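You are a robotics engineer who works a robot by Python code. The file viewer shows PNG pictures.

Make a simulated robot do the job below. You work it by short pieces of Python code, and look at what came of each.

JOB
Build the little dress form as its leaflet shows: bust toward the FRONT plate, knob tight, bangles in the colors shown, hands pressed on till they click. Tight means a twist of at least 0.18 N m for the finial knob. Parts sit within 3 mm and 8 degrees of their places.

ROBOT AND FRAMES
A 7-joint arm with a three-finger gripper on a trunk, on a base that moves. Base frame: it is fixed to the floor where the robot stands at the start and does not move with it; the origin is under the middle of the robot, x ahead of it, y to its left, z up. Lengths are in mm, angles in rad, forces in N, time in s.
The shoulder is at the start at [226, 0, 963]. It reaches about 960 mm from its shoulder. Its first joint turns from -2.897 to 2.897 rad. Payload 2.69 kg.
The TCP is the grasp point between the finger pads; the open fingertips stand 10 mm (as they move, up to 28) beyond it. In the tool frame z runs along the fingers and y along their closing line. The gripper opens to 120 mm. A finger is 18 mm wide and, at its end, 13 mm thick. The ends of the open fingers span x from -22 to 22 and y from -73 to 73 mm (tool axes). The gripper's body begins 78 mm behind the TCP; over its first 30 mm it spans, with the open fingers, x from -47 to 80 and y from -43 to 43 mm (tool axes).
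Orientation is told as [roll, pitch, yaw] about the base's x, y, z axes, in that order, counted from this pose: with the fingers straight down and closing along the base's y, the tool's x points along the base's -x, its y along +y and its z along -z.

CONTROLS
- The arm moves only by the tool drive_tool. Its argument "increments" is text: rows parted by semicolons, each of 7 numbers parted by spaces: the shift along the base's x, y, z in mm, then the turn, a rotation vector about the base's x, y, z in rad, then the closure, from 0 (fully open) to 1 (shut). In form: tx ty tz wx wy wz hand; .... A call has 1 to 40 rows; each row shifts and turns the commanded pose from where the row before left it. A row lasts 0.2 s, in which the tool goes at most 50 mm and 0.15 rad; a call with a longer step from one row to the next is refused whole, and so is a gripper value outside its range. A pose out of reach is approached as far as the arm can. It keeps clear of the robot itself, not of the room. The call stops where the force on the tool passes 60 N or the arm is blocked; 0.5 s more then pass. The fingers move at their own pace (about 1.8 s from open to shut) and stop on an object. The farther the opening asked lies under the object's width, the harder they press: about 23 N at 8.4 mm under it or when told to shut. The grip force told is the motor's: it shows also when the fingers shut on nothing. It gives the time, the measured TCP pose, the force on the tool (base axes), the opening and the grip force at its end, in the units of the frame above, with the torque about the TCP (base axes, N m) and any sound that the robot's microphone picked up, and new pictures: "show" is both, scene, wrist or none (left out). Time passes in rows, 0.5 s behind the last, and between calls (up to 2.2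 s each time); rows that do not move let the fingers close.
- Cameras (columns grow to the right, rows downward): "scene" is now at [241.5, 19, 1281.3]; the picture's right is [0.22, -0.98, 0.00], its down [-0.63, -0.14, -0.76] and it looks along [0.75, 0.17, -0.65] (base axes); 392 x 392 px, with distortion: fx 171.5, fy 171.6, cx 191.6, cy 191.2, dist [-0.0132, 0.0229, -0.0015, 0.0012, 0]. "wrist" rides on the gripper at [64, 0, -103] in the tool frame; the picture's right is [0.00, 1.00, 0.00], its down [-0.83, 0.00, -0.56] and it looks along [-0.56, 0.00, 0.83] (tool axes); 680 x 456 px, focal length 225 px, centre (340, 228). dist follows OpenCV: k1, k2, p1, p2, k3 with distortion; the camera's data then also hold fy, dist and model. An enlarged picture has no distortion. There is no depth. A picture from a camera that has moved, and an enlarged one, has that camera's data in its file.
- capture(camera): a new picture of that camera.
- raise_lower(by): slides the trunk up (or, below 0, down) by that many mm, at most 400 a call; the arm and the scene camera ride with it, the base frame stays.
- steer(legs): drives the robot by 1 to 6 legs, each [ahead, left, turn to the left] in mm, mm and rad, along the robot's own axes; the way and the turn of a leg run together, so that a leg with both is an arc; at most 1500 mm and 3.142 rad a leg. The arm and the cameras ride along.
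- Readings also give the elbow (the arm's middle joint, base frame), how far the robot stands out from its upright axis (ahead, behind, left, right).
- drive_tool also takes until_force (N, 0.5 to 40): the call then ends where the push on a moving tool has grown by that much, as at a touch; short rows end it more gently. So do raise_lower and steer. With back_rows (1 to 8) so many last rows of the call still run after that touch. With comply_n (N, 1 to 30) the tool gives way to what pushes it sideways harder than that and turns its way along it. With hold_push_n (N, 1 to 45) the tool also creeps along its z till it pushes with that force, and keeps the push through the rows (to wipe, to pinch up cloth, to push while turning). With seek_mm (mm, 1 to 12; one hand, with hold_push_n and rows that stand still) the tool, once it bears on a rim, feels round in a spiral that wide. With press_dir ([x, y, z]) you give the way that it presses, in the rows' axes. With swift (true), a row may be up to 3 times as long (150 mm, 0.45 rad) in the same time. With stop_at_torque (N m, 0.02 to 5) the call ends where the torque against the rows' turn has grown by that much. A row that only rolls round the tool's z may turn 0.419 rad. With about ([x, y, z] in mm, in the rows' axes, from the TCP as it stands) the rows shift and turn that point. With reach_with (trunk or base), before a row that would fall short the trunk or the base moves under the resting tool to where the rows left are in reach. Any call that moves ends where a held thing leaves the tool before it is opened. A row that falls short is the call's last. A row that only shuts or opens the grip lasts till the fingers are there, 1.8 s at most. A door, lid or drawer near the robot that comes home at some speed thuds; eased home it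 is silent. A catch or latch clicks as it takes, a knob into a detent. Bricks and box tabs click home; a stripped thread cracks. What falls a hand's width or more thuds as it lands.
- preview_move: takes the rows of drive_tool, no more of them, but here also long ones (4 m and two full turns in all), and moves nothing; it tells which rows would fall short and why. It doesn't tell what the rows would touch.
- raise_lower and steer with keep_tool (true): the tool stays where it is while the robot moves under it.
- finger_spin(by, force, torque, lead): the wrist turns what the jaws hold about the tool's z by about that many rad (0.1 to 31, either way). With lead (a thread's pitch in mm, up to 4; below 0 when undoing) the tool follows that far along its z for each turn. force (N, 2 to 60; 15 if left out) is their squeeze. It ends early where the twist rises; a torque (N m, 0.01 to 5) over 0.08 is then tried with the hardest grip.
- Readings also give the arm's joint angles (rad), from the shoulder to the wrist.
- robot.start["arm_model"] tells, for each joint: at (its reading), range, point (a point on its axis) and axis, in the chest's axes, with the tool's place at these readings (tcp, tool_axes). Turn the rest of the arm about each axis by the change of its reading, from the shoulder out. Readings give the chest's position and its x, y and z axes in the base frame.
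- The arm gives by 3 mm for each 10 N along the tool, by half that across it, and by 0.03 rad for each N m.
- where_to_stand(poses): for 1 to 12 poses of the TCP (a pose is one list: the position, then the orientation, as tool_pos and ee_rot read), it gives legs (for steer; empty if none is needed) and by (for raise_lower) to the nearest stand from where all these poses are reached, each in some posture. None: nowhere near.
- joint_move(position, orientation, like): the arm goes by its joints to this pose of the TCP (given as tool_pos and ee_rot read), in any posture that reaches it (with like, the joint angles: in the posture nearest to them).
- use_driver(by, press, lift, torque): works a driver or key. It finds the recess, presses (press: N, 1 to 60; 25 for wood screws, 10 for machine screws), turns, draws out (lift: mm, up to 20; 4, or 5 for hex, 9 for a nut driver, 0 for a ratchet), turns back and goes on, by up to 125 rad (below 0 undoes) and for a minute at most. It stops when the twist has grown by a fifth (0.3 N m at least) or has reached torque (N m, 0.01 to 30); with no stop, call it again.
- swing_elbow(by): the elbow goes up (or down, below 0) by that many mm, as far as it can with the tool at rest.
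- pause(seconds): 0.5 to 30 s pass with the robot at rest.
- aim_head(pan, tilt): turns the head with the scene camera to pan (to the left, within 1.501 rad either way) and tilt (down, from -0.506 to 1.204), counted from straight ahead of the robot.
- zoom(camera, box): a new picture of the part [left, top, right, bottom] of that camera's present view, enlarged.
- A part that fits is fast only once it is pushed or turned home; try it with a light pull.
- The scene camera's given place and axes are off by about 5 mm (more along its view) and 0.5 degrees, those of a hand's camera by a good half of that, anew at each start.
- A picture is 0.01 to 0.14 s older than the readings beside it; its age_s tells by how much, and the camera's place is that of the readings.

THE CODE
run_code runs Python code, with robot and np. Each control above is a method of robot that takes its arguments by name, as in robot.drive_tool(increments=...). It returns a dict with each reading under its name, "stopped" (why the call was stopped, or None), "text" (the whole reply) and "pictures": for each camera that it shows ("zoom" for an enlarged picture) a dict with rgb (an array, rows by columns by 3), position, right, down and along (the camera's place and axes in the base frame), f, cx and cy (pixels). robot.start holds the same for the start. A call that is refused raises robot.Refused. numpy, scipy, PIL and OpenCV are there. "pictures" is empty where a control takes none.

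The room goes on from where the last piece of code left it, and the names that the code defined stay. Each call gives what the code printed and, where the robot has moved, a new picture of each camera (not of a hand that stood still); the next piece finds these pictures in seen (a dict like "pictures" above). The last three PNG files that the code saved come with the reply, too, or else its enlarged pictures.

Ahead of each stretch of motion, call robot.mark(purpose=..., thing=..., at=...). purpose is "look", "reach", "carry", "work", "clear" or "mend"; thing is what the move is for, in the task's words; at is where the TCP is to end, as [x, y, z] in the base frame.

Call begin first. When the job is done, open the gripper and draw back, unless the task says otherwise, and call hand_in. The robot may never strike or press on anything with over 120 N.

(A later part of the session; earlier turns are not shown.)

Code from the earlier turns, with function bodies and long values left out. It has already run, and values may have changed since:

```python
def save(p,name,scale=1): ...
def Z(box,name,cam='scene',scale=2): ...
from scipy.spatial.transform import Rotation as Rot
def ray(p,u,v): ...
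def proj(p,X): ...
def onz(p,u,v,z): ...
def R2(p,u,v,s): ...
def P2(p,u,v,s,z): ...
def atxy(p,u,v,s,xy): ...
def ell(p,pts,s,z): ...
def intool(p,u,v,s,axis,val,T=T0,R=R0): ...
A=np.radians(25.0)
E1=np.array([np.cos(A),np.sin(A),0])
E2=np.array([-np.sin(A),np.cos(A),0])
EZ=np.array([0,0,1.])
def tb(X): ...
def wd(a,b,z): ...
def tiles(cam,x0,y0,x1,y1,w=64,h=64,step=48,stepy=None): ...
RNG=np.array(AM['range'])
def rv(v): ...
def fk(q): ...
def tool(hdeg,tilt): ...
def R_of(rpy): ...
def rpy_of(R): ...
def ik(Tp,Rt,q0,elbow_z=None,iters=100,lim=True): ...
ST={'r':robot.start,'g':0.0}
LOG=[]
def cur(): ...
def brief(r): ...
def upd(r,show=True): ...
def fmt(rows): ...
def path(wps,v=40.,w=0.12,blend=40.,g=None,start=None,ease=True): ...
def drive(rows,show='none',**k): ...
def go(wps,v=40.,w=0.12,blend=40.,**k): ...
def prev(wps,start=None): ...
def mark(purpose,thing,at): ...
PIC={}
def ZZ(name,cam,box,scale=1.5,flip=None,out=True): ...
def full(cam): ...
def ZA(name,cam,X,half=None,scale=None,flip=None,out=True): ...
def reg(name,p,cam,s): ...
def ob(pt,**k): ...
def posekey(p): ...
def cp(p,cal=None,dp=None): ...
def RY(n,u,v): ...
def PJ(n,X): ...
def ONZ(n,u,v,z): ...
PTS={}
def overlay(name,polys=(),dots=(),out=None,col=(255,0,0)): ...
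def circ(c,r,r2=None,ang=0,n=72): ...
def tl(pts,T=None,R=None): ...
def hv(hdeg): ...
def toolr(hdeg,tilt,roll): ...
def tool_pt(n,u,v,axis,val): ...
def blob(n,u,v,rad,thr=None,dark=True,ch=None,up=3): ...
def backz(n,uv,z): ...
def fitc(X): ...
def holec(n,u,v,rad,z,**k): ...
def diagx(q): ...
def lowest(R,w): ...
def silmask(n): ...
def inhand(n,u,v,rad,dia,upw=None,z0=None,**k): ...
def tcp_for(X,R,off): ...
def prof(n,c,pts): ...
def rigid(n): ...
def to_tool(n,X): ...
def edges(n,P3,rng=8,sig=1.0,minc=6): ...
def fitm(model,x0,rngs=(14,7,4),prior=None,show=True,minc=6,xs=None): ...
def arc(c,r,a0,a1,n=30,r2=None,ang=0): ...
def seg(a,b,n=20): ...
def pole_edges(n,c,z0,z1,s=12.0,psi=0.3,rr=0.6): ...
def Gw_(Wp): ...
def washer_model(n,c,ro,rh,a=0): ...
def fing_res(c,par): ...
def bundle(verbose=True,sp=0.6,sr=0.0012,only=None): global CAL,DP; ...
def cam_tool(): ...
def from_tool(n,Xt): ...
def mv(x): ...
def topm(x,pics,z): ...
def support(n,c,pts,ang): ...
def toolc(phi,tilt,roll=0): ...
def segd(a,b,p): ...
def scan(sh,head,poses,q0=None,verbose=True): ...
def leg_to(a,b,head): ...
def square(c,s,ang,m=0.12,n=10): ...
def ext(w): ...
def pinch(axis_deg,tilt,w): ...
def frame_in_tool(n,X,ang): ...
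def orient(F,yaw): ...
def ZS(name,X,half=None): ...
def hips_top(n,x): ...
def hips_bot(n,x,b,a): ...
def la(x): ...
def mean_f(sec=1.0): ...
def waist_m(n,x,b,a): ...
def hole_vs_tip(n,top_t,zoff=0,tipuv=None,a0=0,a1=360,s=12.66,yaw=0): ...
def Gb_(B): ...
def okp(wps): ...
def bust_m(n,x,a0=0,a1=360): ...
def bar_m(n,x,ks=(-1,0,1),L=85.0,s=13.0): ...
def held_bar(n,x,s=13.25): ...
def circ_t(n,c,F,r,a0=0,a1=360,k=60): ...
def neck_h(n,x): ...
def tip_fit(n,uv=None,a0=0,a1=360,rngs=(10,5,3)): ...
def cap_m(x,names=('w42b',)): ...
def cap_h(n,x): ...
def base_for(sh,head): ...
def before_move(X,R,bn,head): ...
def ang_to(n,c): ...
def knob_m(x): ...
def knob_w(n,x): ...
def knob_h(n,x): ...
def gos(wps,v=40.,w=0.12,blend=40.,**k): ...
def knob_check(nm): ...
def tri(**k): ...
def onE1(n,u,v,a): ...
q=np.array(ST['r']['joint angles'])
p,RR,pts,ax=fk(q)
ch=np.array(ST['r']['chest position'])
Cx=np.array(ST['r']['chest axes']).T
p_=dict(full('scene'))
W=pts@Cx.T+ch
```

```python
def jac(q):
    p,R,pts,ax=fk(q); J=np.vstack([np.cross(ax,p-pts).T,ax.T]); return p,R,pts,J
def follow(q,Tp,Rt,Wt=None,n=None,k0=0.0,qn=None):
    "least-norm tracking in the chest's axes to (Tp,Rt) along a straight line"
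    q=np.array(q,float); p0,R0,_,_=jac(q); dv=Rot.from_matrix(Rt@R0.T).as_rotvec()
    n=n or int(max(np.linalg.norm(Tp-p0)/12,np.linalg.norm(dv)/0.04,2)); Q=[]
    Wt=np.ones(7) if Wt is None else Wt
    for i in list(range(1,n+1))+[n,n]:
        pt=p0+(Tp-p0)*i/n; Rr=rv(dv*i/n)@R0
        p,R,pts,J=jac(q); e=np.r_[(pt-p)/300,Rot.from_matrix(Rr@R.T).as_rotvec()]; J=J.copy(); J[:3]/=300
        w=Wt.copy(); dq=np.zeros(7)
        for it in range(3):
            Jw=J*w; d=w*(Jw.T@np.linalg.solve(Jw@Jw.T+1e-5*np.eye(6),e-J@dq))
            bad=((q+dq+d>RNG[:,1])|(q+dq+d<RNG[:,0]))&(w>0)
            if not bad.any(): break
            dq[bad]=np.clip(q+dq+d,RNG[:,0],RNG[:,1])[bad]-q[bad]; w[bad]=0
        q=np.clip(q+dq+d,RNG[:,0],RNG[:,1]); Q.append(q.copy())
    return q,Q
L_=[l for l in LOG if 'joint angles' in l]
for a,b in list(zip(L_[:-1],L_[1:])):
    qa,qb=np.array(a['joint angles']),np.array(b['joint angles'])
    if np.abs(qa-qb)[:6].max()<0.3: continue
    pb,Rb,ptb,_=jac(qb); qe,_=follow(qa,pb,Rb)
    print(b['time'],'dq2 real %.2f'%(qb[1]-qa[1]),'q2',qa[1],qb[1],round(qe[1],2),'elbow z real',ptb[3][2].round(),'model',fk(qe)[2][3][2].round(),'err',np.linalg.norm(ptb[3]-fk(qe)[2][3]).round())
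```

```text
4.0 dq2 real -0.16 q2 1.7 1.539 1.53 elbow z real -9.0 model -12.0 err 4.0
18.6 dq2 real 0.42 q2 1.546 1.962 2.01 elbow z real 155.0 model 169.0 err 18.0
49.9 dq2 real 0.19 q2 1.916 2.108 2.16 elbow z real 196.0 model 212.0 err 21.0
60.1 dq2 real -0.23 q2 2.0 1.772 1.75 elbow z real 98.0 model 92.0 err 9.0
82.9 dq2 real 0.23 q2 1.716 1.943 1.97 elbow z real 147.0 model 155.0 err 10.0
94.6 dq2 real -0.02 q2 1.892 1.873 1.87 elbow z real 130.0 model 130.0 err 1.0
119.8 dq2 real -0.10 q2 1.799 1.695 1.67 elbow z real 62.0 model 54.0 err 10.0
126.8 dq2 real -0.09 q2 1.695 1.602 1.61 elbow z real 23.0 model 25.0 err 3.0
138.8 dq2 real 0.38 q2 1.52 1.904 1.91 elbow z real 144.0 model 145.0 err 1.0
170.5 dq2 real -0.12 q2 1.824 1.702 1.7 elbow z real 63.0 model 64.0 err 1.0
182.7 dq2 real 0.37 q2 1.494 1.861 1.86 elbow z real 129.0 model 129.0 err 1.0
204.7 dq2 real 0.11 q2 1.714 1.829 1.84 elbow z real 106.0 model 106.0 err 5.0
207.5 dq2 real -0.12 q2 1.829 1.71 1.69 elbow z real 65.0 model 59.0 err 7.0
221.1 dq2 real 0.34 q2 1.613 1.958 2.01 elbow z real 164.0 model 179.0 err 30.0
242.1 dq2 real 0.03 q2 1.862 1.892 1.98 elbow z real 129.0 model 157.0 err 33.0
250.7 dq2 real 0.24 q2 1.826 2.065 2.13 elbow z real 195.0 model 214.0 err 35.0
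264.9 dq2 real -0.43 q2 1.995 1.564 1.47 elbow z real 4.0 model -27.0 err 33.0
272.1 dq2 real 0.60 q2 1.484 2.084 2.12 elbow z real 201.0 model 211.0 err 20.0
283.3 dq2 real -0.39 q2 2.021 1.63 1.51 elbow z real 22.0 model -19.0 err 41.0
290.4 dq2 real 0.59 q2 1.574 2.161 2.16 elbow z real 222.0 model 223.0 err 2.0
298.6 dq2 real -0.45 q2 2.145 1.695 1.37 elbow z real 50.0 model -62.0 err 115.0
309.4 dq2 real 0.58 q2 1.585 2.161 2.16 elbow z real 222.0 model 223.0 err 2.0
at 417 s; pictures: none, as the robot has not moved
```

```python
def cyl(a,b,z0,z1,r,r2=None,n=14,dz=14):
    t=np.linspace(0,2*np.pi,n,endpoint=False); P=[]
    for z in np.linspace(z0,z1,max(2,int((z1-z0)/dz)+1)): P+=[(a+r*np.cos(u),b+(r2 or r)*np.sin(u),z) for u in t]
    return np.array(P+[(a,b,z1)])
def boxp(a0,a1,b0,b1,z0,z1,d=13):
    g=lambda u,v: np.linspace(u,v,max(2,int(abs(v-u)/d)+1)); return np.array([(a,b,z) for a in g(a0,a1) for b in g(b0,b1) for z in g(z0,z1)])
def ua_pts(a,b,z,s):
    "upper arm with its peg at (a,b), block bottom z, elbow toward s*e2"
    P=[boxp(a-13,a+13,b-s*10,b+s*46,z,z+20)]+[cyl(a,b+s*(39+8*k/6),z-k*17,z-k*17+1,13,n=8) for k in range(7)]+[cyl(a,b+s*80,z-118,z-86,21)]
    return np.vstack(P)
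def hand_pts(a,b,z): return np.vstack([boxp(a-8,a+8,b-21,b+21,z+12,z+84),cyl(a,b,z,z+12,11,n=8),boxp(a-4,a+4,b-38,b-21,z+30,z+52)])
def fore_pts(a,b,z): return np.vstack([cyl(a,b,z,z+88,12,n=8),cyl(a,b,z+88,z+100,3,n=4)])
PA,PB=2.7,-0.8
OB={'torso':np.vstack([cyl(PA,PB,720,735,78,n=24),cyl(PA,PB,735,850,40),cyl(PA,PB,850,950,68,86,24),cyl(PA,PB,950,1000,52,66,24),cyl(PA-4,PB,1000,1072,62,77,24),boxp(PA-24,PA+24,PB-102,PB+102,1072,1095),cyl(PA,PB,1095,1141,25),cyl(PA,PB,1141,1181,16)]),
 'leaflet':np.vstack([boxp(247,260,75,505,720,850,25)]+[boxp(250+k*10,251+k*10,75,505,850+k*25,851+k*25,25) for k in range(11)]),
 'table':boxp(-133,415,-336,505,720,720.4,25),
 'posts':np.vstack([boxp(72,98,425,451,731,850),boxp(147,173,425,451,731,850),cyl(159,281,731,750,16),cyl(124,225,731,750,16)]),
 'ua1':ua_pts(85,438,850,-1),'ua2':ua_pts(160,438,850,-1),'fA':fore_pts(159.5,281,750),'fB':fore_pts(124,225,750),'h1':hand_pts(-9.5,261,720.4),'h2':hand_pts(-0.5,173,720.4),
 'uaR':ua_pts(PA,PB-85,1095,-1),'uaL':ua_pts(PA,PB+85,1095,1),'fR':fore_pts(PA,PB-165,1009),'fL':fore_pts(PA,PB+165,1009),'hR':hand_pts(PA,PB-165,1097),'hL':hand_pts(PA,PB+165,1097)}
TBM=np.stack([E1,E2,EZ],1)
OBW={k:v@TBM.T+wd(0,0,0) for k,v in OB.items()}
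def dseg(P,a,b):
    t=np.clip((P-a)@(b-a)/((b-a)@(b-a)),0,1); return np.linalg.norm(P-a-np.outer(t,b-a),axis=1).min()
def dbox(Pt,lo,hi): 
    d=np.maximum(np.array(lo)-Pt,Pt-np.array(hi)); return (np.linalg.norm(np.maximum(d,0),axis=1)+np.minimum(d.max(1),0)).min()
def clear_q(q,ch,Rb,names):
    p,R,pts,ax=fk(q); W=pts@Rb.T+ch; T=Rb@p+ch; R=Rb@R; best={'arm':(1e9,''),'hand':(1e9,'')}
    for nm in names:
        P=OBW[nm]; Pt=(P-T)@R
        for k,d in (('upper',dseg(P,W[1],W[3])-72),('fore',dseg(P,W[3],W[5])-62)):
            if d<best['arm'][0]: best['arm']=(d,k+'/'+nm)
        for k,d in (('wrist',dseg(P,W[5],T-R[:,2]*165)-52),('body',dbox(Pt,(-27,-45,-145),(27,45,-78))),('box',dbox(Pt,(-47,-24,-145),(-27,24,-88))),('cam',dbox(Pt,(27,-26,-135),(80,26,-90)))):
            if d<best['hand'][0]: best['hand']=(d,k+'/'+nm)
    return best,W
def sim(sh,head,zs,q,seq,verbose=True):
    "seq: (name,[(T,R)..],obstacles)"
    Rb=rv(EZ*(A+np.radians(head))); ch=wd(sh[0],sh[1],zs)-Rb@[100,0,0]; out=[]
    for nm,poses,names in seq:
        ba=(1e9,''); bh=(1e9,''); err=0; mg=(9,0)
        for T,R in poses:
            q,Q=follow(q,Rb.T@(T-ch),Rb.T@R); p,RR,_,_=fk(q)
            err=max(err,np.linalg.norm(Rb@p+ch-T)+100*np.linalg.norm(Rot.from_matrix(Rb@RR@R.T).as_rotvec()))
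            for qq in Q[1::3]+[q]:
                b,W=clear_q(qq,ch,Rb,names); ba=min(ba,b['arm']); bh=min(bh,b['hand'])
        out.append((ba[0],bh[0],err))
        if verbose: print('  %-9s err %4.0f arm %4.0f %-13s hand %4.0f %-13s'%(nm,err,*ba,*bh),q.round(2),'elbow',tb(W[3]).round(0))
    return q,np.array(out)
def up(P,dz): return (P[0]+[0,0,dz],P[1])
def plan_L(t1=25,tf=40,th=30):
    S=['torso','leaflet','table','posts']; seq=[]
    Ra=toolc(-90,t1); pk=(wd(160,414,879),Ra); pl=(wd(PA,PB-109,1124),Ra)
    seq+=[('pickUA2',[up(pk,90),pk,up(pk,40)],S+['ua1','fA','fB']),('placeR',[(wd(120,380,1230),Ra),(wd(-70,100,1230),Ra),(wd(-60,-110,1200),Ra),up(pl,30),pl,up(pl,50)],S+['ua1'])]
    Rb=toolc(-90,0); pk=(wd(85,414,879),Rb); pl=(wd(PA,PB+109,1124),toolc(90,0)); S+=['uaR']
    seq+=[('pickUA1',[(wd(-80,-60,1200),Ra),(wd(-80,250,1150),Ra),up(pk,90),pk,up(pk,40)],S+['fA','fB']),('placeL',[(wd(50,330,1100),toolc(0,0)),(wd(3,200,1160),toolc(90,0)),up(pl,30),pl,up(pl,50)],S)]
    S+=['uaL']
    Rf=toolc(-45,tf); pk=(wd(159.5,281,812),Rf); Rq=toolc(-10,tf); pl=(wd(PA,PB-165,1071),Rq)
    seq+=[('pickFA',[(wd(40,300,1120),toolc(0,tf)),up(pk,90),pk,up(pk,40)],S+['fB']),('placeFR',[(wd(40,330,1100),Rf),(wd(-110,200,1130),Rq),(wd(-110,-130,1120),Rq),up(pl,30),pl],S)]
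    S+=['fR']; pk=(wd(124,225,812),Rf); Rq=toolc(-30,tf); pl=(wd(PA,PB+165,1071),Rq)
    seq+=[('pickFB',[(wd(-110,-130,1120),Rq),(wd(-110,250,1100),Rq),(wd(60,300,1000),Rf),up(pk,90),pk,up(pk,40)],S),('placeFL',[(wd(80,260,1100),Rf),up(pl,30),pl],S)]
    S+=['fL','h1','h2']
    Rr=toolc(90,0); pk=(wd(-71,455,748),Rr); pl=(wd(PA,PB+165,1037),Rr)
    seq+=[('green',[(wd(-60,260,1120),toolc(30,15)),up(pk,80),pk,up(pk,40)],S),('placeG',[(wd(-20,260,1140),Rr),up(pl,105),pl,up(pl,105)],[s for s in S if s!='fL'])]
    pk=(wd(8,330,748),Rr)
    seq+=[('red',[(wd(0,300,1120),Rr),up(pk,80),pk,up(pk,80)],S)]
    pk=(wd(-83,366,748),Rr)
    seq+=[('white',[up(pk,80),pk,up(pk,80)],S)]
    S=[s for s in S if s not in('h1','h2')]
    Rh=toolc(-90,th); pk=(wd(-9.5,270,768),Rh); pl=(wd(PA,PB-156,1145),Rh)
    seq+=[('pickH1',[(wd(-20,330,860),toolc(0,10)),up(pk,80),pk,up(pk,40)],S+['h2']),('placeHR',[(wd(-90,270,1000),Rh),(wd(-110,100,1180),Rh),(wd(-80,-140,1180),Rh),up(pl,20),pl],S)]
    S+=['hR']; pk=(wd(-0.5,182,768),Rh); pl=(wd(PA,PB+174,1145),Rh)
    seq+=[('pickH2',[(wd(-110,-100,1200),Rh),(wd(-110,250,1100),Rh),(wd(-0.5,230,850),Rh),pk,up(pk,30)],S),('placeHL',[(wd(0,280,900),Rh),(wd(0,250,1160),Rh),up(pl,20),pl],S)]
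    return seq
import time
for sh_ in ((-380,400),(-330,450),(-420,450)):
    t=time.time(); print(sh_); sim(sh_,-25,1036,np.array([0.9,1.8,-1.2,1.5,-1.3,1.4,1.5]),plan_L()); print(time.time()-t)
```

```text
(-380, 400)
  pickUA2   err    0 arm   67 fore/torso    hand   74 body/ua1      [ 0.14  2.   -1.76  1.57 -1.4   1.74  2.48] elbow [ -84.  250. 1180.]
  placeR    err   82 arm   76 fore/torso    hand   13 box/torso     [ 0.98  2.09 -1.34  1.03 -1.65  1.87  1.16] elbow [-299.  100. 1222.]
  pickUA1   err   18 arm   73 fore/torso    hand   59 box/torso     [ 0.52  1.94 -1.52  1.89 -1.21  1.5   2.5 ] elbow [-158.  146. 1167.]
  placeL    err    0 arm   56 fore/fL       hand   56 box/torso     [ 1.03  2.14 -1.2   1.34 -1.05  2.01 -1.48] elbow [-318.  109. 1241.]
  pickFA    err    0 arm   53 fore/uaL      hand   53 box/posts     [ 0.55  2.01 -1.87  2.05 -2.    1.32  1.98] elbow [-169.  144. 1180.]
  placeFR   err    0 arm   55 fore/fL       hand   31 body/uaR      [ 1.17  1.48 -0.76  1.24 -1.76  1.62 -0.29] elbow [-368.   39. 1028.]
  pickFB    err    0 arm   22 fore/uaL      hand   50 body/uaR      [ 0.81  1.71 -1.65  2.16 -2.2   1.54  1.75] elbow [-231.   73. 1081.]
  placeFL   err    0 arm   36 fore/fL       hand   47 body/fL       [ 1.25  1.69 -0.94  2.27 -1.7   1.67  1.09] elbow [-393.   44. 1100.]
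  green     err    0 arm   60 upper/torso   hand   53 body/uaL      [ 0.61  1.4  -1.55  2.44 -1.67  1.71 -0.19] elbow [-171.  111.  976.]
  placeG    err    0 arm   69 upper/torso   hand    7 body/uaL      [ 1.01  2.03 -1.09  1.55 -1.07  2.01 -1.24] elbow [-309.   91. 1210.]
  red       err    0 arm   26 fore/uaL      hand   30 body/h1       [ 0.84  1.79 -1.61  2.18 -1.41  1.42 -0.68] elbow [-243.   74. 1112.]
  white     err    0 arm   55 fore/fL       hand   64 box/h1        [ 0.93  1.82 -1.56  2.48 -1.41  1.38 -0.47] elbow [-275.   65. 1124.]
  pickH1    err    0 arm   58 fore/fL       hand   62 cam/uaL       [ 0.62  2.06 -1.91  2.26 -1.61  1.49  2.71] elbow [-192.  134. 1193.]
  placeHR   err    1 arm   79 fore/fL       hand   41 body/hR       [ 1.    2.04 -1.39  1.03 -1.74  1.76  1.13] elbow [-303.   89. 1205.]
  pickH2    err    2 arm   19 fore/uaL      hand   22 cam/uaL       [ 0.85  1.9  -1.85  2.19 -1.8   1.56  2.47] elbow [-251.   79. 1143.]
  placeHL   err   35 arm   40 fore/fL       hand   13 cam/uaL       [ 1.    2.16 -1.14  1.81 -1.36  2.01  1.99] elbow [-308.  117. 1249.]
2.649947166442871
(-330, 450)
  pickUA2   err    0 arm   66 fore/torso    hand   74 body/ua1      [ 0.35  2.05 -1.71  1.8  -1.38  1.7   2.51] elbow [ -77.  249. 1198.]
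  placeR    err   77 arm   74 fore/torso    hand   13 box/torso     [ 1.08  2.08 -1.33  0.98 -1.66  1.83  1.03] elbow [-279.  142. 1218.]
  pickUA1   err    3 arm   95 fore/torso    hand   59 box/torso     [ 0.74  2.   -1.5   2.05 -1.16  1.44  2.44] elbow [-172.  162. 1188.]
  placeL    err    0 arm   74 fore/fL       hand   56 box/torso     [ 1.19  2.14 -1.19  1.35 -1.04  2.01 -1.61] elbow [-314.  152. 1241.]
  pickFA    err    0 arm   61 fore/uaL      hand   53 box/posts     [ 0.76  2.04 -1.84  2.21 -2.05  1.27  1.96] elbow [-179.  160. 1190.]
  placeFR   err    0 arm   67 fore/fL       hand   31 body/uaR      [ 1.23  1.53 -0.78  1.08 -1.69  1.61 -0.46] elbow [-338.   88. 1046.]
  pickFB    err    0 arm   34 fore/uaL      hand   50 body/uaR      [ 1.02  1.72 -1.65  2.27 -2.21  1.46  1.69] elbow [-255.  100. 1087.]
  placeFL   err    0 arm   49 fore/fL       hand   47 body/fL       [ 1.46  1.65 -0.9   2.29 -1.63  1.6   0.92] elbow [-419.  103. 1085.]
  green     err   10 arm   80 fore/fL       hand   53 body/uaL      [ 0.73  2.16 -1.83  2.57 -1.39  0.95 -0.32] elbow [-179.  184. 1230.]
  placeG    err    0 arm   91 fore/uaL      hand    7 body/uaL      [ 1.24  2.12 -1.15  1.58 -0.98  1.92 -1.43] elbow [-330.  148. 1235.]
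  red       err    0 arm   39 fore/uaL      hand   30 body/h1       [ 1.05  1.92 -1.65  2.3  -1.35  1.28 -0.81] elbow [-267.  115. 1158.]
  white     err    8 arm   71 fore/fL       hand   60 box/h1        [ 1.18  2.16 -1.64  2.57 -1.25  1.05 -0.74] elbow [-310.  149. 1235.]
  pickH1    err    0 arm   70 fore/fL       hand   62 cam/uaL       [ 0.84  2.1  -1.9   2.4  -1.69  1.43  2.66] elbow [-207.  156. 1208.]
  placeHR   err    0 arm   78 fore/torso    hand   41 body/hR       [ 1.08  2.01 -1.36  0.98 -1.78  1.72  1.  ] elbow [-278.  130. 1196.]
  pickH2    err    0 arm   29 fore/uaL      hand   22 cam/uaL       [ 1.04  1.98 -1.89  2.28 -1.84  1.45  2.4 ] elbow [-266.  119. 1168.]
  placeHL   err   22 arm   52 fore/fL       hand   13 cam/uaL       [ 1.2   2.15 -1.07  1.87 -1.36  1.99  1.88] elbow [-318.  157. 1248.]
2.625495195388794
(-420, 450)
  pickUA2   err    0 arm   99 fore/torso    hand   74 body/ua1      [ 0.16  1.96 -1.78  1.42 -1.47  1.74  2.32] elbow [-122.  290. 1165.]
  placeR    err   70 arm   73 fore/torso    hand   13 box/torso     [ 0.66  2.07 -1.47  0.46 -1.79  1.8   0.87] elbow [-245.  188. 1213.]
  pickUA1   err   10 arm  112 fore/torso    hand   59 box/torso     [ 0.53  1.86 -1.51  1.73 -1.28  1.58  2.35] elbow [-196.  186. 1141.]
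  placeL    err    0 arm   78 fore/fL       hand   56 box/torso     [ 0.88  2.16 -1.37  1.04 -1.11  2.01 -1.68] elbow [-312.  174. 1243.]
  pickFA    err    0 arm   75 fore/uaL      hand   53 box/posts     [ 0.57  1.99 -1.91  1.9  -2.    1.22  1.83] elbow [-213.  186. 1172.]
  placeFR   err    0 arm   84 fore/fL       hand   31 body/uaR      [ 1.06  1.65 -0.93  0.85 -1.62  1.47 -0.47] elbow [-364.   96. 1084.]
  pickFB    err    0 arm   44 fore/uaL      hand   50 body/uaR      [ 0.81  1.74 -1.69  1.99 -2.17  1.39  1.64] elbow [-273.  124. 1093.]
  placeFL   err    0 arm   59 fore/fL       hand   47 body/fL       [ 1.28  1.79 -1.07  2.1  -1.7   1.48  0.97] elbow [-440.  101. 1130.]
  green     err    0 arm  119 fore/uaL      hand   53 body/uaL      [ 0.72  1.49 -1.58  2.33 -1.63  1.62 -0.39] elbow [-242.  137. 1007.]
  placeG    err    0 arm   86 fore/uaL      hand    7 body/uaL      [ 0.91  2.05 -1.21  1.31 -1.16  2.01 -1.43] elbow [-319.  151. 1212.]
  red       err    0 arm   47 fore/uaL      hand   30 body/h1       [ 0.84  1.74 -1.6   2.01 -1.43  1.47 -0.85] elbow [-285.  120. 1095.]
  white     err    0 arm   74 fore/fL       hand   64 box/h1        [ 0.98  1.76 -1.57  2.33 -1.43  1.44 -0.67] elbow [-331.  106. 1105.]
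  pickH1    err    0 arm   85 fore/uaL      hand   62 cam/uaL       [ 0.7   1.95 -1.87  2.11 -1.7   1.55  2.52] elbow [-247.  157. 1159.]
  placeHR   err    5 arm   75 fore/torso    hand   41 body/hR       [ 0.67  2.02 -1.52  0.44 -1.84  1.67  0.84] elbow [-242.  178. 1195.]
  pickH2    err    0 arm   34 fore/uaL      hand   22 cam/uaL       [ 0.86  1.84 -1.85  2.01 -1.84  1.55  2.3 ] elbow [-292.  123. 1123.]
  placeHL   err   22 arm   53 fore/uaL      hand   13 cam/uaL       [ 0.91  2.15 -1.25  1.61 -1.48  2.    1.84] elbow [-321.  170. 1242.]
2.6005289554595947
at 417 s; pictures: none, as the robot has not moved
```

```python
for uv in ((0,505),(60,455),(130,400)): print('shelf',tb(ONZ('sf',*uv,150)).round(0),tb(ONZ('sf',*uv,400)).round(0))
def plan_UA(t1,t2):
    S=['torso','leaflet','table','posts']; seq=[]
    Ra=toolc(-90,t1); pk=(wd(85,419,883),Ra); pl=(wd(PA,PB-104,1128),Ra)
    seq+=[('pickUA1',[up(pk,90),pk,up(pk,40)],S+['ua2','fA','fB']),('placeR',[(wd(0,400,1080),Ra),(wd(-110,150,1150),Ra),(wd(-110,-100,1155),Ra),up(pl,27),pl,up(pl,30)],S+['ua2'])]
    Rb=toolc(-90,t2); pk=(wd(160,419,883),Rb); pl=(wd(PA,PB+104,1128),toolc(90,t2)); S+=['uaR']
    seq+=[('pickUA2',[(wd(-90,-90,1160),Ra),(wd(-80,250,1120),Ra),up(pk,90),pk,up(pk,40)],S+['fA','fB']),('placeL',[(wd(80,330,1100),toolc(0,t2)),(wd(3,200,1155),toolc(90,t2)),up(pl,27),pl,up(pl,30)],S)]
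    return seq
q=np.array(ST['r']['joint angles'])
for sh_ in ((-345,415),(-330,400),(-350,440)):
  for t1 in (12,16):
    print(sh_,t1); sim(sh_,-25,1036,q,plan_UA(t1,8))
```

```text
shelf [1131. 1857.  150.] [ 846. 1473.  400.]
shelf [1468. 1862.  150.] [1112. 1477.  400.]
shelf [1980. 1836.  150.] [1518. 1457.  400.]
(-345, 415) 12
  pickUA1   err    0 arm   99 upper/torso   hand   86 body/ua2      [ 0.5   2.11 -1.6   2.   -1.19  1.51  2.58] elbow [-133.  187. 1221.]
  placeR    err    0 arm   85 fore/torso    hand   33 box/torso     [ 0.99  2.06 -1.32  0.87 -1.53  1.96  1.04] elbow [-267.  109. 1212.]
  pickUA2   err    0 arm   69 upper/torso   hand   53 body/torso    [ 0.39  2.02 -1.64  1.73 -1.23  1.54  2.44] elbow [ -98.  200. 1190.]
  placeL    err    0 arm   87 upper/torso   hand   40 box/torso     [ 1.15  2.08 -1.18  1.36 -0.95  2.01 -1.52] elbow [-316.  107. 1224.]
(-345, 415) 16
  pickUA1   err    0 arm   97 upper/torso   hand   84 body/ua2      [ 0.45  2.11 -1.61  1.99 -1.22  1.57  2.62] elbow [-123.  197. 1220.]
  placeR    err    0 arm   83 fore/torso    hand   26 box/torso     [ 1.03  2.05 -1.3   0.97 -1.57  1.93  1.09] elbow [-280.  105. 1211.]
  pickUA2   err    0 arm   65 upper/torso   hand   51 box/torso     [ 0.39  2.   -1.63  1.73 -1.24  1.56  2.45] elbow [ -97.  198. 1185.]
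  placeL    err    0 arm   83 upper/torso   hand   40 box/torso     [ 1.15  2.08 -1.18  1.36 -0.95  2.01 -1.52] elbow [-316.  107. 1224.]
(-330, 400) 12
  pickUA1   err    0 arm   84 upper/torso   hand   86 body/ua2      [ 0.49  2.11 -1.57  2.04 -1.18  1.52  2.64] elbow [-116.  175. 1222.]
  placeR    err    0 arm   87 fore/torso    hand   33 box/torso     [ 1.08  2.06 -1.28  1.   -1.49  1.97  1.11] elbow [-279.   89. 1213.]
  pickUA2   err    0 arm   57 upper/torso   hand   53 body/torso    [ 0.38  2.03 -1.63  1.78 -1.21  1.53  2.49] elbow [ -84.  187. 1194.]
  placeL    err    0 arm   75 upper/torso   hand   40 box/torso     [ 1.19  2.07 -1.13  1.44 -0.93  2.01 -1.47] elbow [-316.   89. 1221.]
(-330, 400) 16
  pickUA1   err    0 arm   82 upper/torso   hand   84 body/ua2      [ 0.44  2.11 -1.59  2.04 -1.21  1.57  2.68] elbow [-106.  185. 1221.]
  placeR    err    0 arm   85 fore/torso    hand   26 box/torso     [ 1.11  2.05 -1.26  1.09 -1.53  1.94  1.15] elbow [-289.   86. 1211.]
  pickUA2   err    0 arm   52 upper/torso   hand   51 box/torso     [ 0.39  2.02 -1.62  1.78 -1.23  1.55  2.5 ] elbow [ -83.  186. 1190.]
  placeL    err    0 arm   71 upper/torso   hand   40 box/torso     [ 1.19  2.07 -1.13  1.44 -0.93  2.01 -1.47] elbow [-316.   89. 1221.]
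(-350, 440) 12
  pickUA1   err    0 arm  116 upper/torso   hand   86 body/ua2      [ 0.55  2.11 -1.6   1.99 -1.2   1.51  2.52] elbow [-150.  202. 1221.]
  placeR    err    0 arm   81 fore/torso    hand   33 box/torso     [ 0.9   2.06 -1.37  0.67 -1.59  1.95  0.92] elbow [-243.  142. 1211.]
  pickUA2   err    0 arm   86 upper/torso   hand   53 body/torso    [ 0.43  2.02 -1.65  1.72 -1.23  1.54  2.38] elbow [-112.  215. 1189.]
  placeL    err    0 arm  104 upper/torso   hand   40 box/torso     [ 1.12  2.1  -1.25  1.27 -0.96  2.01 -1.61] elbow [-314.  136. 1228.]
(-350, 440) 16
  pickUA1   err    0 arm  113 upper/torso   hand   84 body/ua2      [ 0.51  2.11 -1.61  1.99 -1.24  1.56  2.56] elbow [-140.  210. 1220.]
  placeR    err    0 arm   81 fore/torso    hand   26 box/torso     [ 0.96  2.05 -1.34  0.81 -1.62  1.92  0.99] elbow [-261.  135. 1209.]
  pickUA2   err    0 arm   82 upper/torso   hand   51 box/torso     [ 0.43  2.   -1.64  1.72 -1.25  1.55  2.39] elbow [-111.  213. 1185.]
  placeL    err    0 arm   99 upper/torso   hand   40 box/torso     [ 1.12  2.1  -1.25  1.27 -0.96  2.01 -1.61] elbow [-314.  136. 1228.]
at 417 s; pictures: none, as the robot has not moved
```

```python
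T,R=cur(); hx=R[:,0]*[1,1,0]; hx/=np.linalg.norm(hx)
Tx=T+hx*75+[0,0,2]
mark('clear','knob (step 11)',Tx)
r=gos([(T+hx*8,None,0.54),(Tx,toolc(45,2),0.54)],v=22,blend=10)
HEAD=-25; bn=base_for((-345,425),HEAD); leg,_=leg_to(bn[0],bn[1],HEAD); print(bn,leg)
t1=12; Ra=toolc(-90,t1); Tpre=wd(85,419,883)+[0,0,75]
mark('reach','upper arm, right (step 12)',Tpre)
r=upd(robot.steer(legs=[leg]))
x,y,h=ST['r']['robot x, y, heading']; print(tb([x,y,0]),np.degrees(h-A))
def here():
    x,y,h=ST['r']['robot x, y, heading']; ch=np.array(ST['r']['chest position']); s=tb(ch+100*np.array([np.cos(h),np.sin(h),0])); return (s[0],s[1]),np.degrees(h-A),s[2],np.array(ST['r']['joint angles'])
print(here())
ZS('s37a',wd(120,410,815),40); ZS('s37b',wd(2.7,-0.5,1094),40)
```

```text
t 418.9 tb [  47.5   59.8 1185.4] rot [0.004, 0.035, -1.922] F [0.0, -0.3, -0.6] M [0.01, -0.01, -0.02] open 55.0 gf 0.0 stop None
   q [0.759, 2.157, -0.846, 1.84, -0.761, 1.936, 0.426] elbow [ -94. -237. 1257.] trunk [-615.0, -2.0] {"joints allow a turn about the tool's z of": [2.443, -3.491]}
[-549.826  520.512] [-226.84125936788445, 415.26669396156035, -0.166]
t 422.8 tb [ -28.9  441.9 1183.5] rot [0.004, 0.035, -2.08] F [-0.5, -0.2, -0.4] M [0.0, 0.02, 0.02] open 55.0 gf 0.0 stop None
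   q [0.759, 2.159, -0.846, 1.84, -0.759, 1.936, 0.426] elbow [-217.  169. 1258.] trunk [-615.0, -1.0] {}
[-549.656  517.589    0.   ] -24.369746425356094
((np.float64(-348.06302214977006), np.float64(425.57039973700915)), np.float64(-24.369746425356094), np.float64(1036.7), array([ 0.759,  2.159, -0.846,  1.84 , -0.759,  1.936,  0.426]))
at 423 s; pictures: scene, wrist, s37a.png, s37b.png
```

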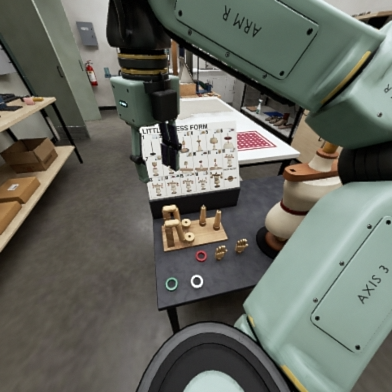

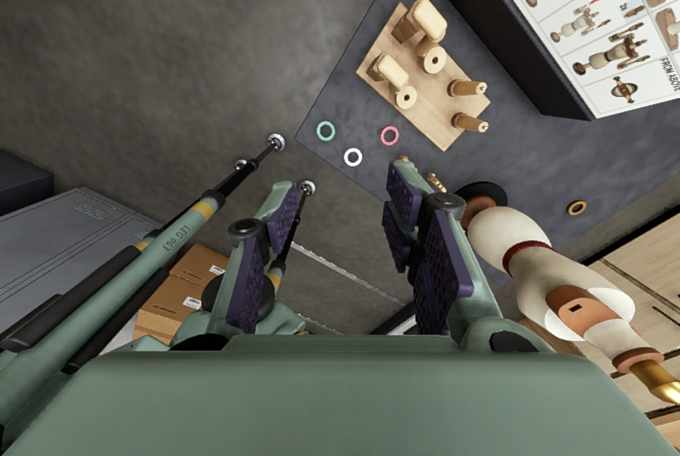

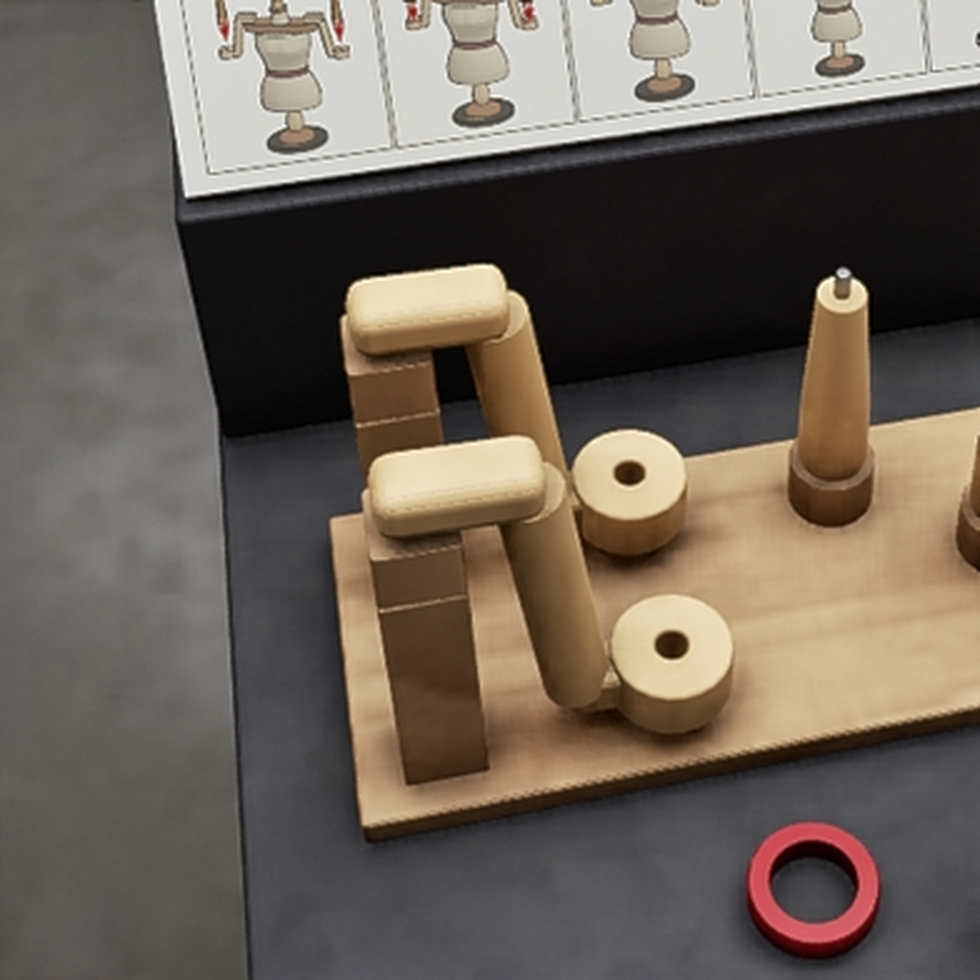

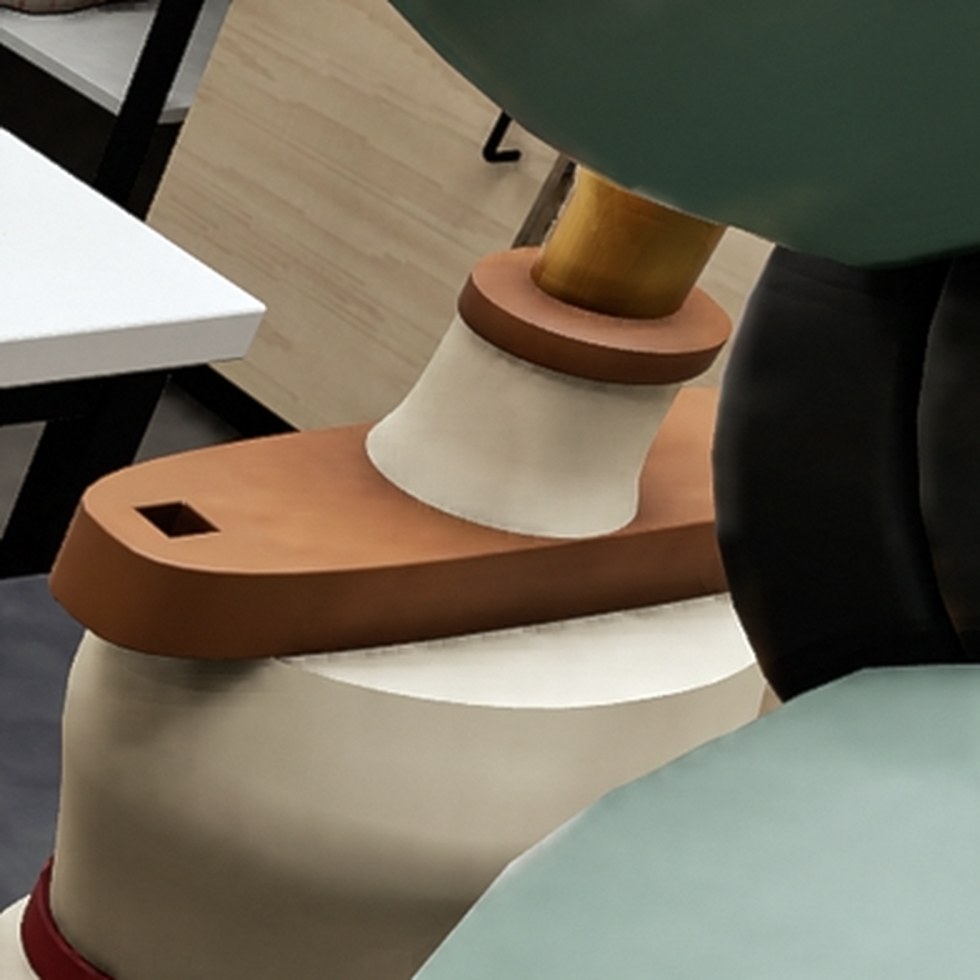

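```python
ZS('s37c',wd(-45,390,730),40); ZS('s37d',wd(-5,215,765),33); ZS('s37e',wd(140,255,800),33)
ZA('w60a','wrist',wd(-45,390,730),70,flip=False,out=False); ZA('w60b','wrist',wd(125,330,790),110,flip=False,out=False)
sh_,hd,zs,q=here()
wps=[(Tpre,Ra,0.58)]
sim(sh_,hd,zs,q,[('pre',[(Tpre,Ra),(Tpre-[0,0,75],Ra)],['torso','leaflet','posts','ua2','fA','fB'])])
r=gos(wps,v=40,w=0.14)
ZA('w61a','wrist',wd(85,410,860),90,flip=False); ZA('w61b','wrist',wd(125,400,830),150,flip=False)
```

```text
pre       err    0 arm  111 upper/torso   hand   86 body/ua2      [ 0.5   2.08 -1.69  2.02 -1.26  1.44  2.59] elbow [-130.  194. 1209.]
t 427.0 tb [ 85.1 419.6 959.6] rot [0.003, 0.207, 2.004] F [0.1, -0.2, -0.3] M [-0.03, 0.04, -0.03] open 50.7 gf 0.1 stop None
   q [0.536, 2.018, -1.452, 1.958, -1.223, 1.684, 2.58] elbow [-135.  180. 1195.] trunk [-615.0, -1.0] {"joints allow a turn about the tool's z of": [0.349, -5.585]}
at 427 s; pictures: scene, wrist, s37e.png, w61a.png, w61b.png
```

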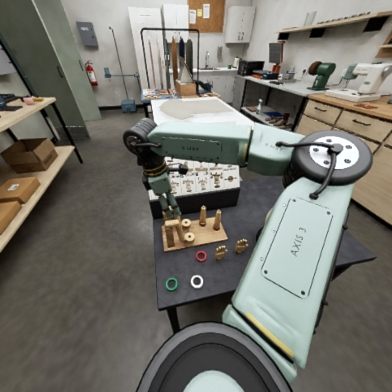

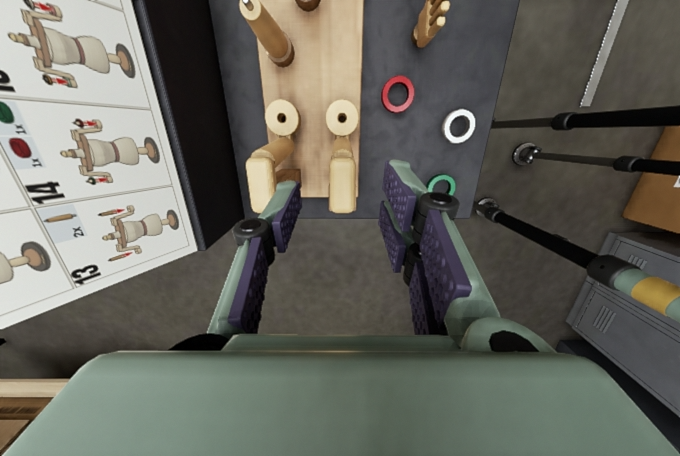

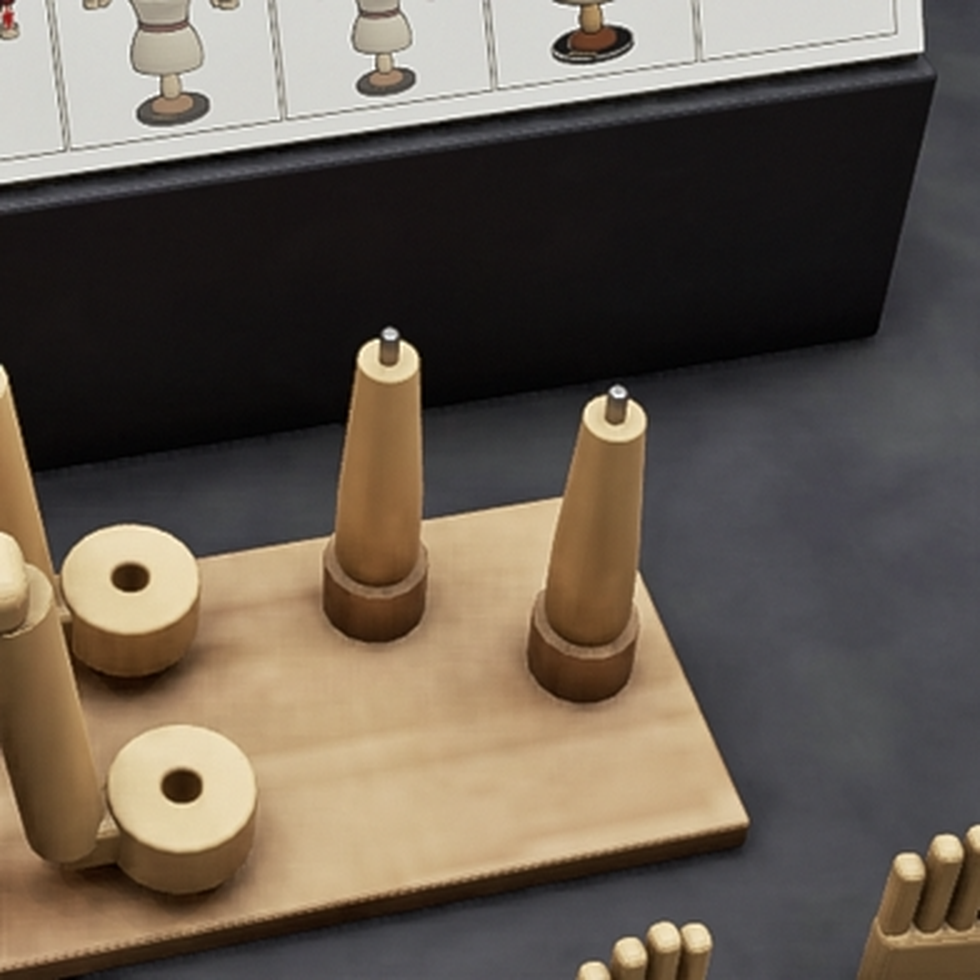

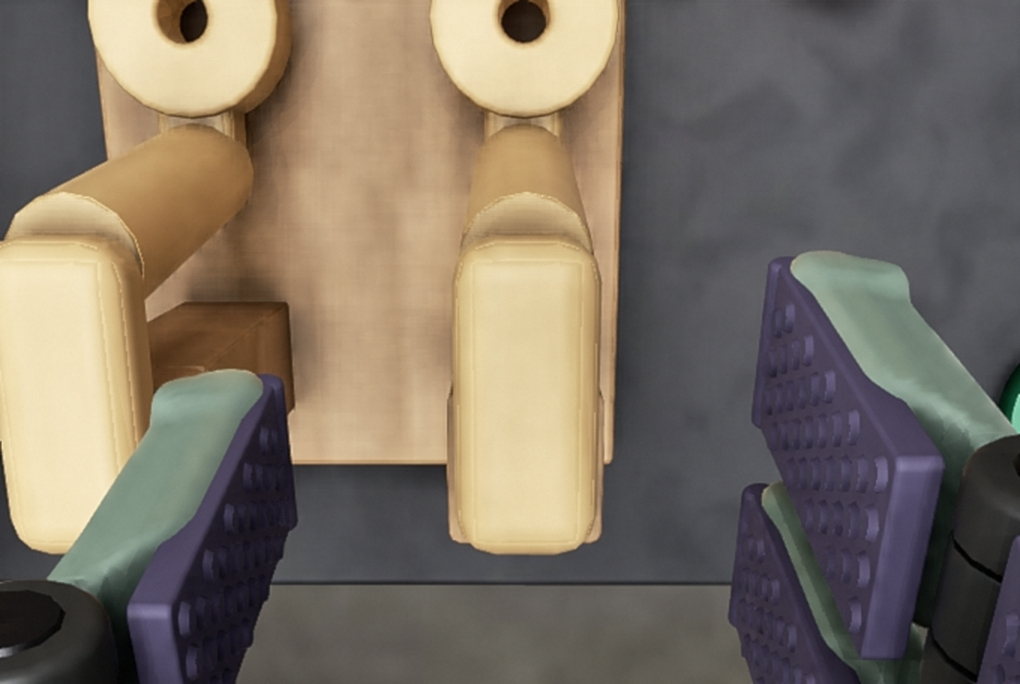

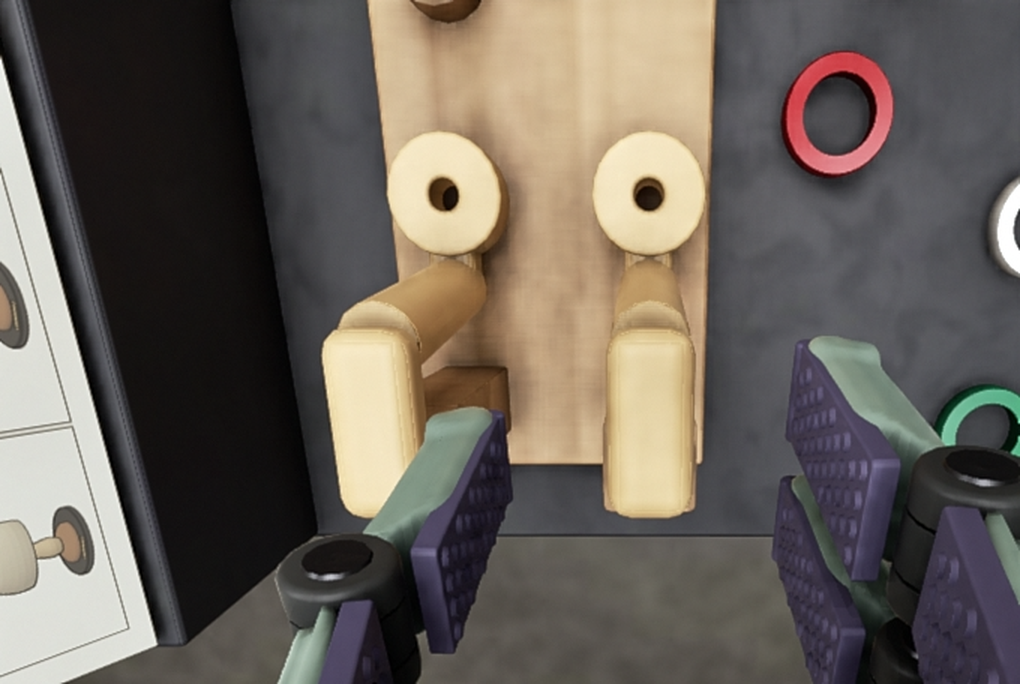

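```python
n='w61a'
for nm,uv,z in (('blkL',(454,400),866),('blkR',(599,400),866),('postL',(448,480),849.5),('postR',(604,480),849.5),('postBL',(450,542),849.5),('postBR',(602,542),849.5),('postFL',(447,398),849.5),('postFR',(604,398),849.5),('blkBack',(525,553),868),('blkFront',(525,237),864),('rodtop',(525,193),853)):
    print(nm,tb(ONZ(n,*uv,z)).round(1))
n='w61b'
xc1=fitm(lambda x:[(n,circ(wd(x[0],x[1],763.6),x[2])),(n,circ(wd(x[0],x[1],762.5),x[3]))],[85,357.5,5.8,20.5],rngs=(8,5,3),show=False)
xc2=fitm(lambda x:[(n,circ(wd(x[0],x[1],763.6),x[2])),(n,circ(wd(x[0],x[1],762.5),x[3]))],[160,357.5,5.8,20.5],rngs=(8,5,3),show=False)
for nm,uv,a in (('postTL',(179,170),72),('postTR',(355,167),72),('seamL',(188,322),72),('seamR',(360,315),72),('blk top L',(235,30),80),('blk top R',(470,40),80),('blk L',(194,85),77),('blk R',(513,95),77),('blk bot L',(230,157),77),('blk bot R',(430,163),77),('rod top R',(546,137),85),('rod R low',(594,620),85),('rod L',(418,165),85),('rod L low',(479,640),85)):
    print(nm,onE1('w9c',*uv,a))
for nm,uv,a in (('postTL',(370,562),72),('postTR',(461,550),72),('footL',(406,784),72),('footR',(487,769),72),('hole',(671,645),85),('cup bottom',(680,733),64),('link bottom',(605,709),77)):
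    print(nm,onE1('s37a',*uv,a))
```

```text
blkL [ 95.1 420.6 866. ]
blkR [ 71.5 420.6 866. ]
postL [ 97.2 438.5 849.5]
postR [ 69.1 438.5 849.5]
postBL [ 97.1 450.2 849.5]
postBR [ 69.1 450.2 849.5]
postFL [ 97.1 423.6 849.5]
postFR [ 69.5 423.6 849.5]
blkBack [ 83.5 446.2 868. ]
blkFront [ 83.6 395.3 864. ]
rodtop [ 83.6 389.3 853. ]
fit [ 83.23 356.94   5.7   20.27] sd [0.05 0.05 0.04 0.06] med res 0.31 n 146
fit [158.16 356.95   5.68  20.34] sd [0.05 0.05 0.04 0.06] med res 0.28 n 144
postTL [ 72.  450.5 851.4]
postTR [ 72.  423.  851.7]
seamL [ 72.  450.8 827.2]
seamR [ 72.  423.1 827.7]
blk top L [ 80.  440.9 872.6]
blk top R [ 80.  403.2 871.4]
blk L [ 77.  447.6 864.2]
blk R [ 77.  396.5 862.8]
blk bot L [ 77.  442.8 853. ]
blk bot R [ 77.  410.5 851.9]
rod top R [ 85.  389.7 855.5]
rod R low [ 85.  380.  764.9]
rod L [ 85.  411.9 850.9]
rod L low [ 85.  402.4 762.3]
postTL [ 72.  449.6 850.3]
postTR [ 72.  422.7 848.5]
footL [ 72.  449.7 732.1]
footR [ 72.  422.6 731.8]
hole [ 85.  356.9 763.4]
cup bottom [ 64.  358.4 743.9]
link bottom [ 77.  381.3 745.9]
at 427 s; pictures: none, as the robot has not moved
```

```python
T,R=cur(); Tc=from_tool('w61a',[0,0,0]); print(tb(T),tb(Tc))
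Tg=wd(83.3,418.5,884)+(T-Tc)*[0.7,0.7,0.3]
mark('reach','upper arm, right (step 12)',Tg)
r=gos([(Tg,Ra,0.64)],v=26)
ZA('w62a','wrist',wd(83,400,850),120,flip=False)
n='w62a'; print(tb(from_tool(n,[0,0,0])))
```

```text
[ 85.082 419.552 959.6  ] [ 85.012 418.305 959.948]
t 429.1 tb [ 82.9 418.8 883.9] rot [-0.004, 0.211, 2.015] F [-0.6, 0.3, 0.2] M [0.01, -0.03, -0.01] open 43.8 gf 0.0 stop None
   q [0.517, 1.93, -1.583, 2.037, -1.358, 1.585, 2.637] elbow [-123.  176. 1162.] trunk [-615.0, -1.0] {"joints allow a turn about the tool's z of": [0.349, -5.585]}
[ 84.033 418.72  884.955]
at 429 s; pictures: scene, wrist, w62a.png
```

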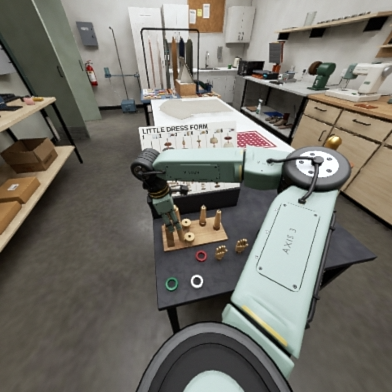

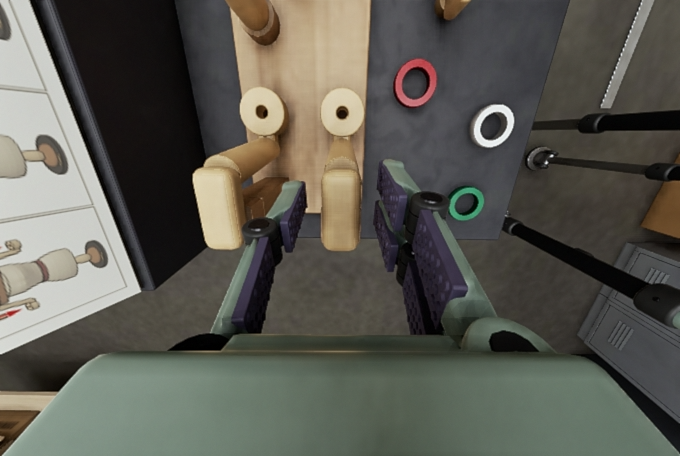

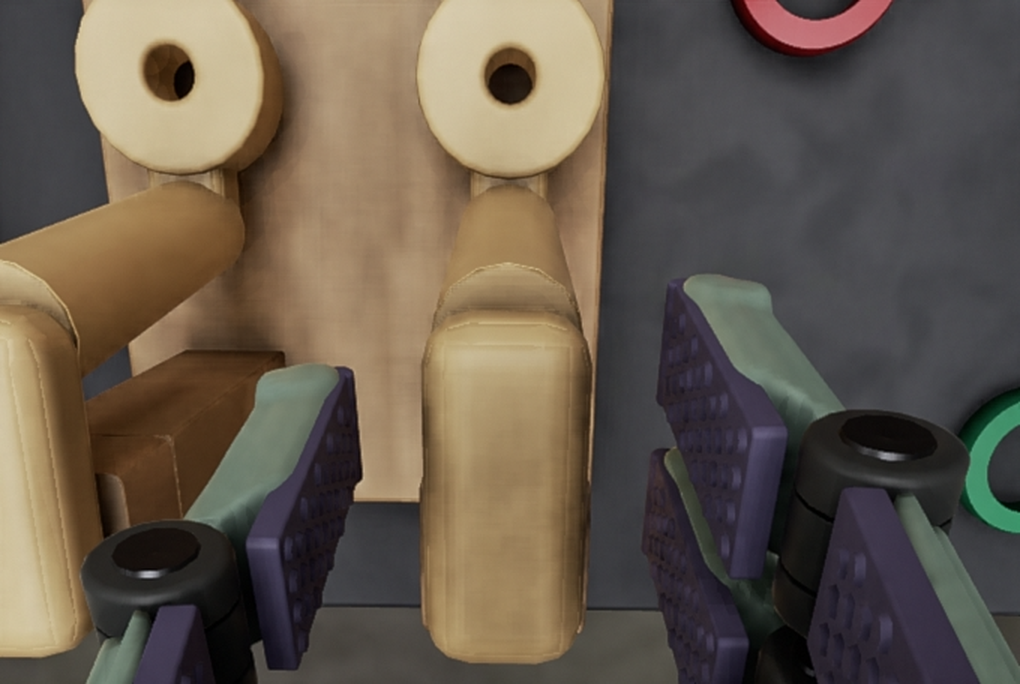

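```python
r=drive([[0,0,0,0,0,0,0.9]])
F0,M0_=mean_f(0.5)
ZA('w63a','wrist',wd(83,395,850),140,flip=False,out=False); n='w63a'
def cup_m(n,c,F=None,rh=5.7,ro=20.3):
    return [(n,circ(c,rh)),(n,circ(c-[0,0,1.1],ro))]
xc1=fitm(lambda x:cup_m(n,wd(x[0],x[1],x[2])),[83.5,357.2,764],rngs=(10,5,3),prior=lambda x:[(x[2]-764)/0.2],show=False)
xe=fitm(lambda x:[(n,seg(wd(x[0]+s*11.9,436,866),wd(x[0]+s*11.9,443,866),10)) for s in (1,-1)]+[(n,seg(wd(x[0]-5,x[1],868),wd(x[0]+5,x[1],868),10))],[83.5,446.5],rngs=(10,5,3),minc=3,show=False)
overlay(n,[P for _,P in cup_m(n,wd(*xc1))]+[seg(wd(xe[0]+s*11.9,400,866),wd(xe[0]+s*11.9,443,866),10) for s in (1,-1)]+[seg(wd(xe[0]-5,xe[1],868),wd(xe[0]+5,xe[1],868),10)])
print('cup',xc1,to_tool(n,wd(*xc1)),'blk',xe,to_tool(n,wd(xe[0],xe[1],868)))
mark('carry','upper arm, right (step 12)',wd(PA,PB-104,1128))
g=ST['g']
r=drive([[0,0,z,0,0,0,g] for z in (2,3,4,5,5,5,5,5,5,4)],until_force=5)
ZA('w63b','wrist',cur()[0]+wd(83,395,850)-wd(83,418.7,884),140,flip=False)
ZS('s38a',cur()[0]+[0,0,-50],33)
```

```text
t 430.1 tb [ 82.7 418.9 883.9] rot [-0.004, 0.211, 2.015] F [-0.7, -0.7, 0.1] M [-0.02, 0.05, 0.0] open 24.2 gf 22.7 stop None
   q [0.517, 1.93, -1.581, 2.037, -1.358, 1.587, 2.635] elbow [-123.  176. 1162.] trunk [-615.0, -1.0] {'mean force': [-0.36, -0.42, 0.08], "joints allow a turn about the tool's z of": [0.349, -5.585]}
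F [-0.45  0.11 -0.06] M [0.04  0.015 0.03 ] tb [ 82.8 419.  884. ] [-0.004, 0.211, 2.015] ['mean force']
fit [ 84.82 357.44 764.87] sd [0.03 0.06 0.42] med res 0.3 n 147
fit [ 84.66 447.96] sd [0.06 0.07] med res 0.29 n 27
cup [ 84.818 357.436 764.868] [ 34.866   0.217 130.296] blk [ 84.661 447.956] [-32.099  -1.111  10.528]
t 433.0 tb [ 82.1 417.4 927.4] rot [-0.004, 0.211, 2.015] F [0.2, 0.4, -1.2] M [-0.02, 0.0, 0.01] open 24.2 gf 23.1 stop None
   q [0.536, 1.984, -1.501, 2.004, -1.279, 1.639, 2.601] elbow [-131.  174. 1184.] trunk [-615.0, -1.0] {"joints allow a turn about the tool's z of": [0.349, -5.585]}
at 433 s; pictures: scene, wrist, w63a.png, w63b.png, s38a.png
```

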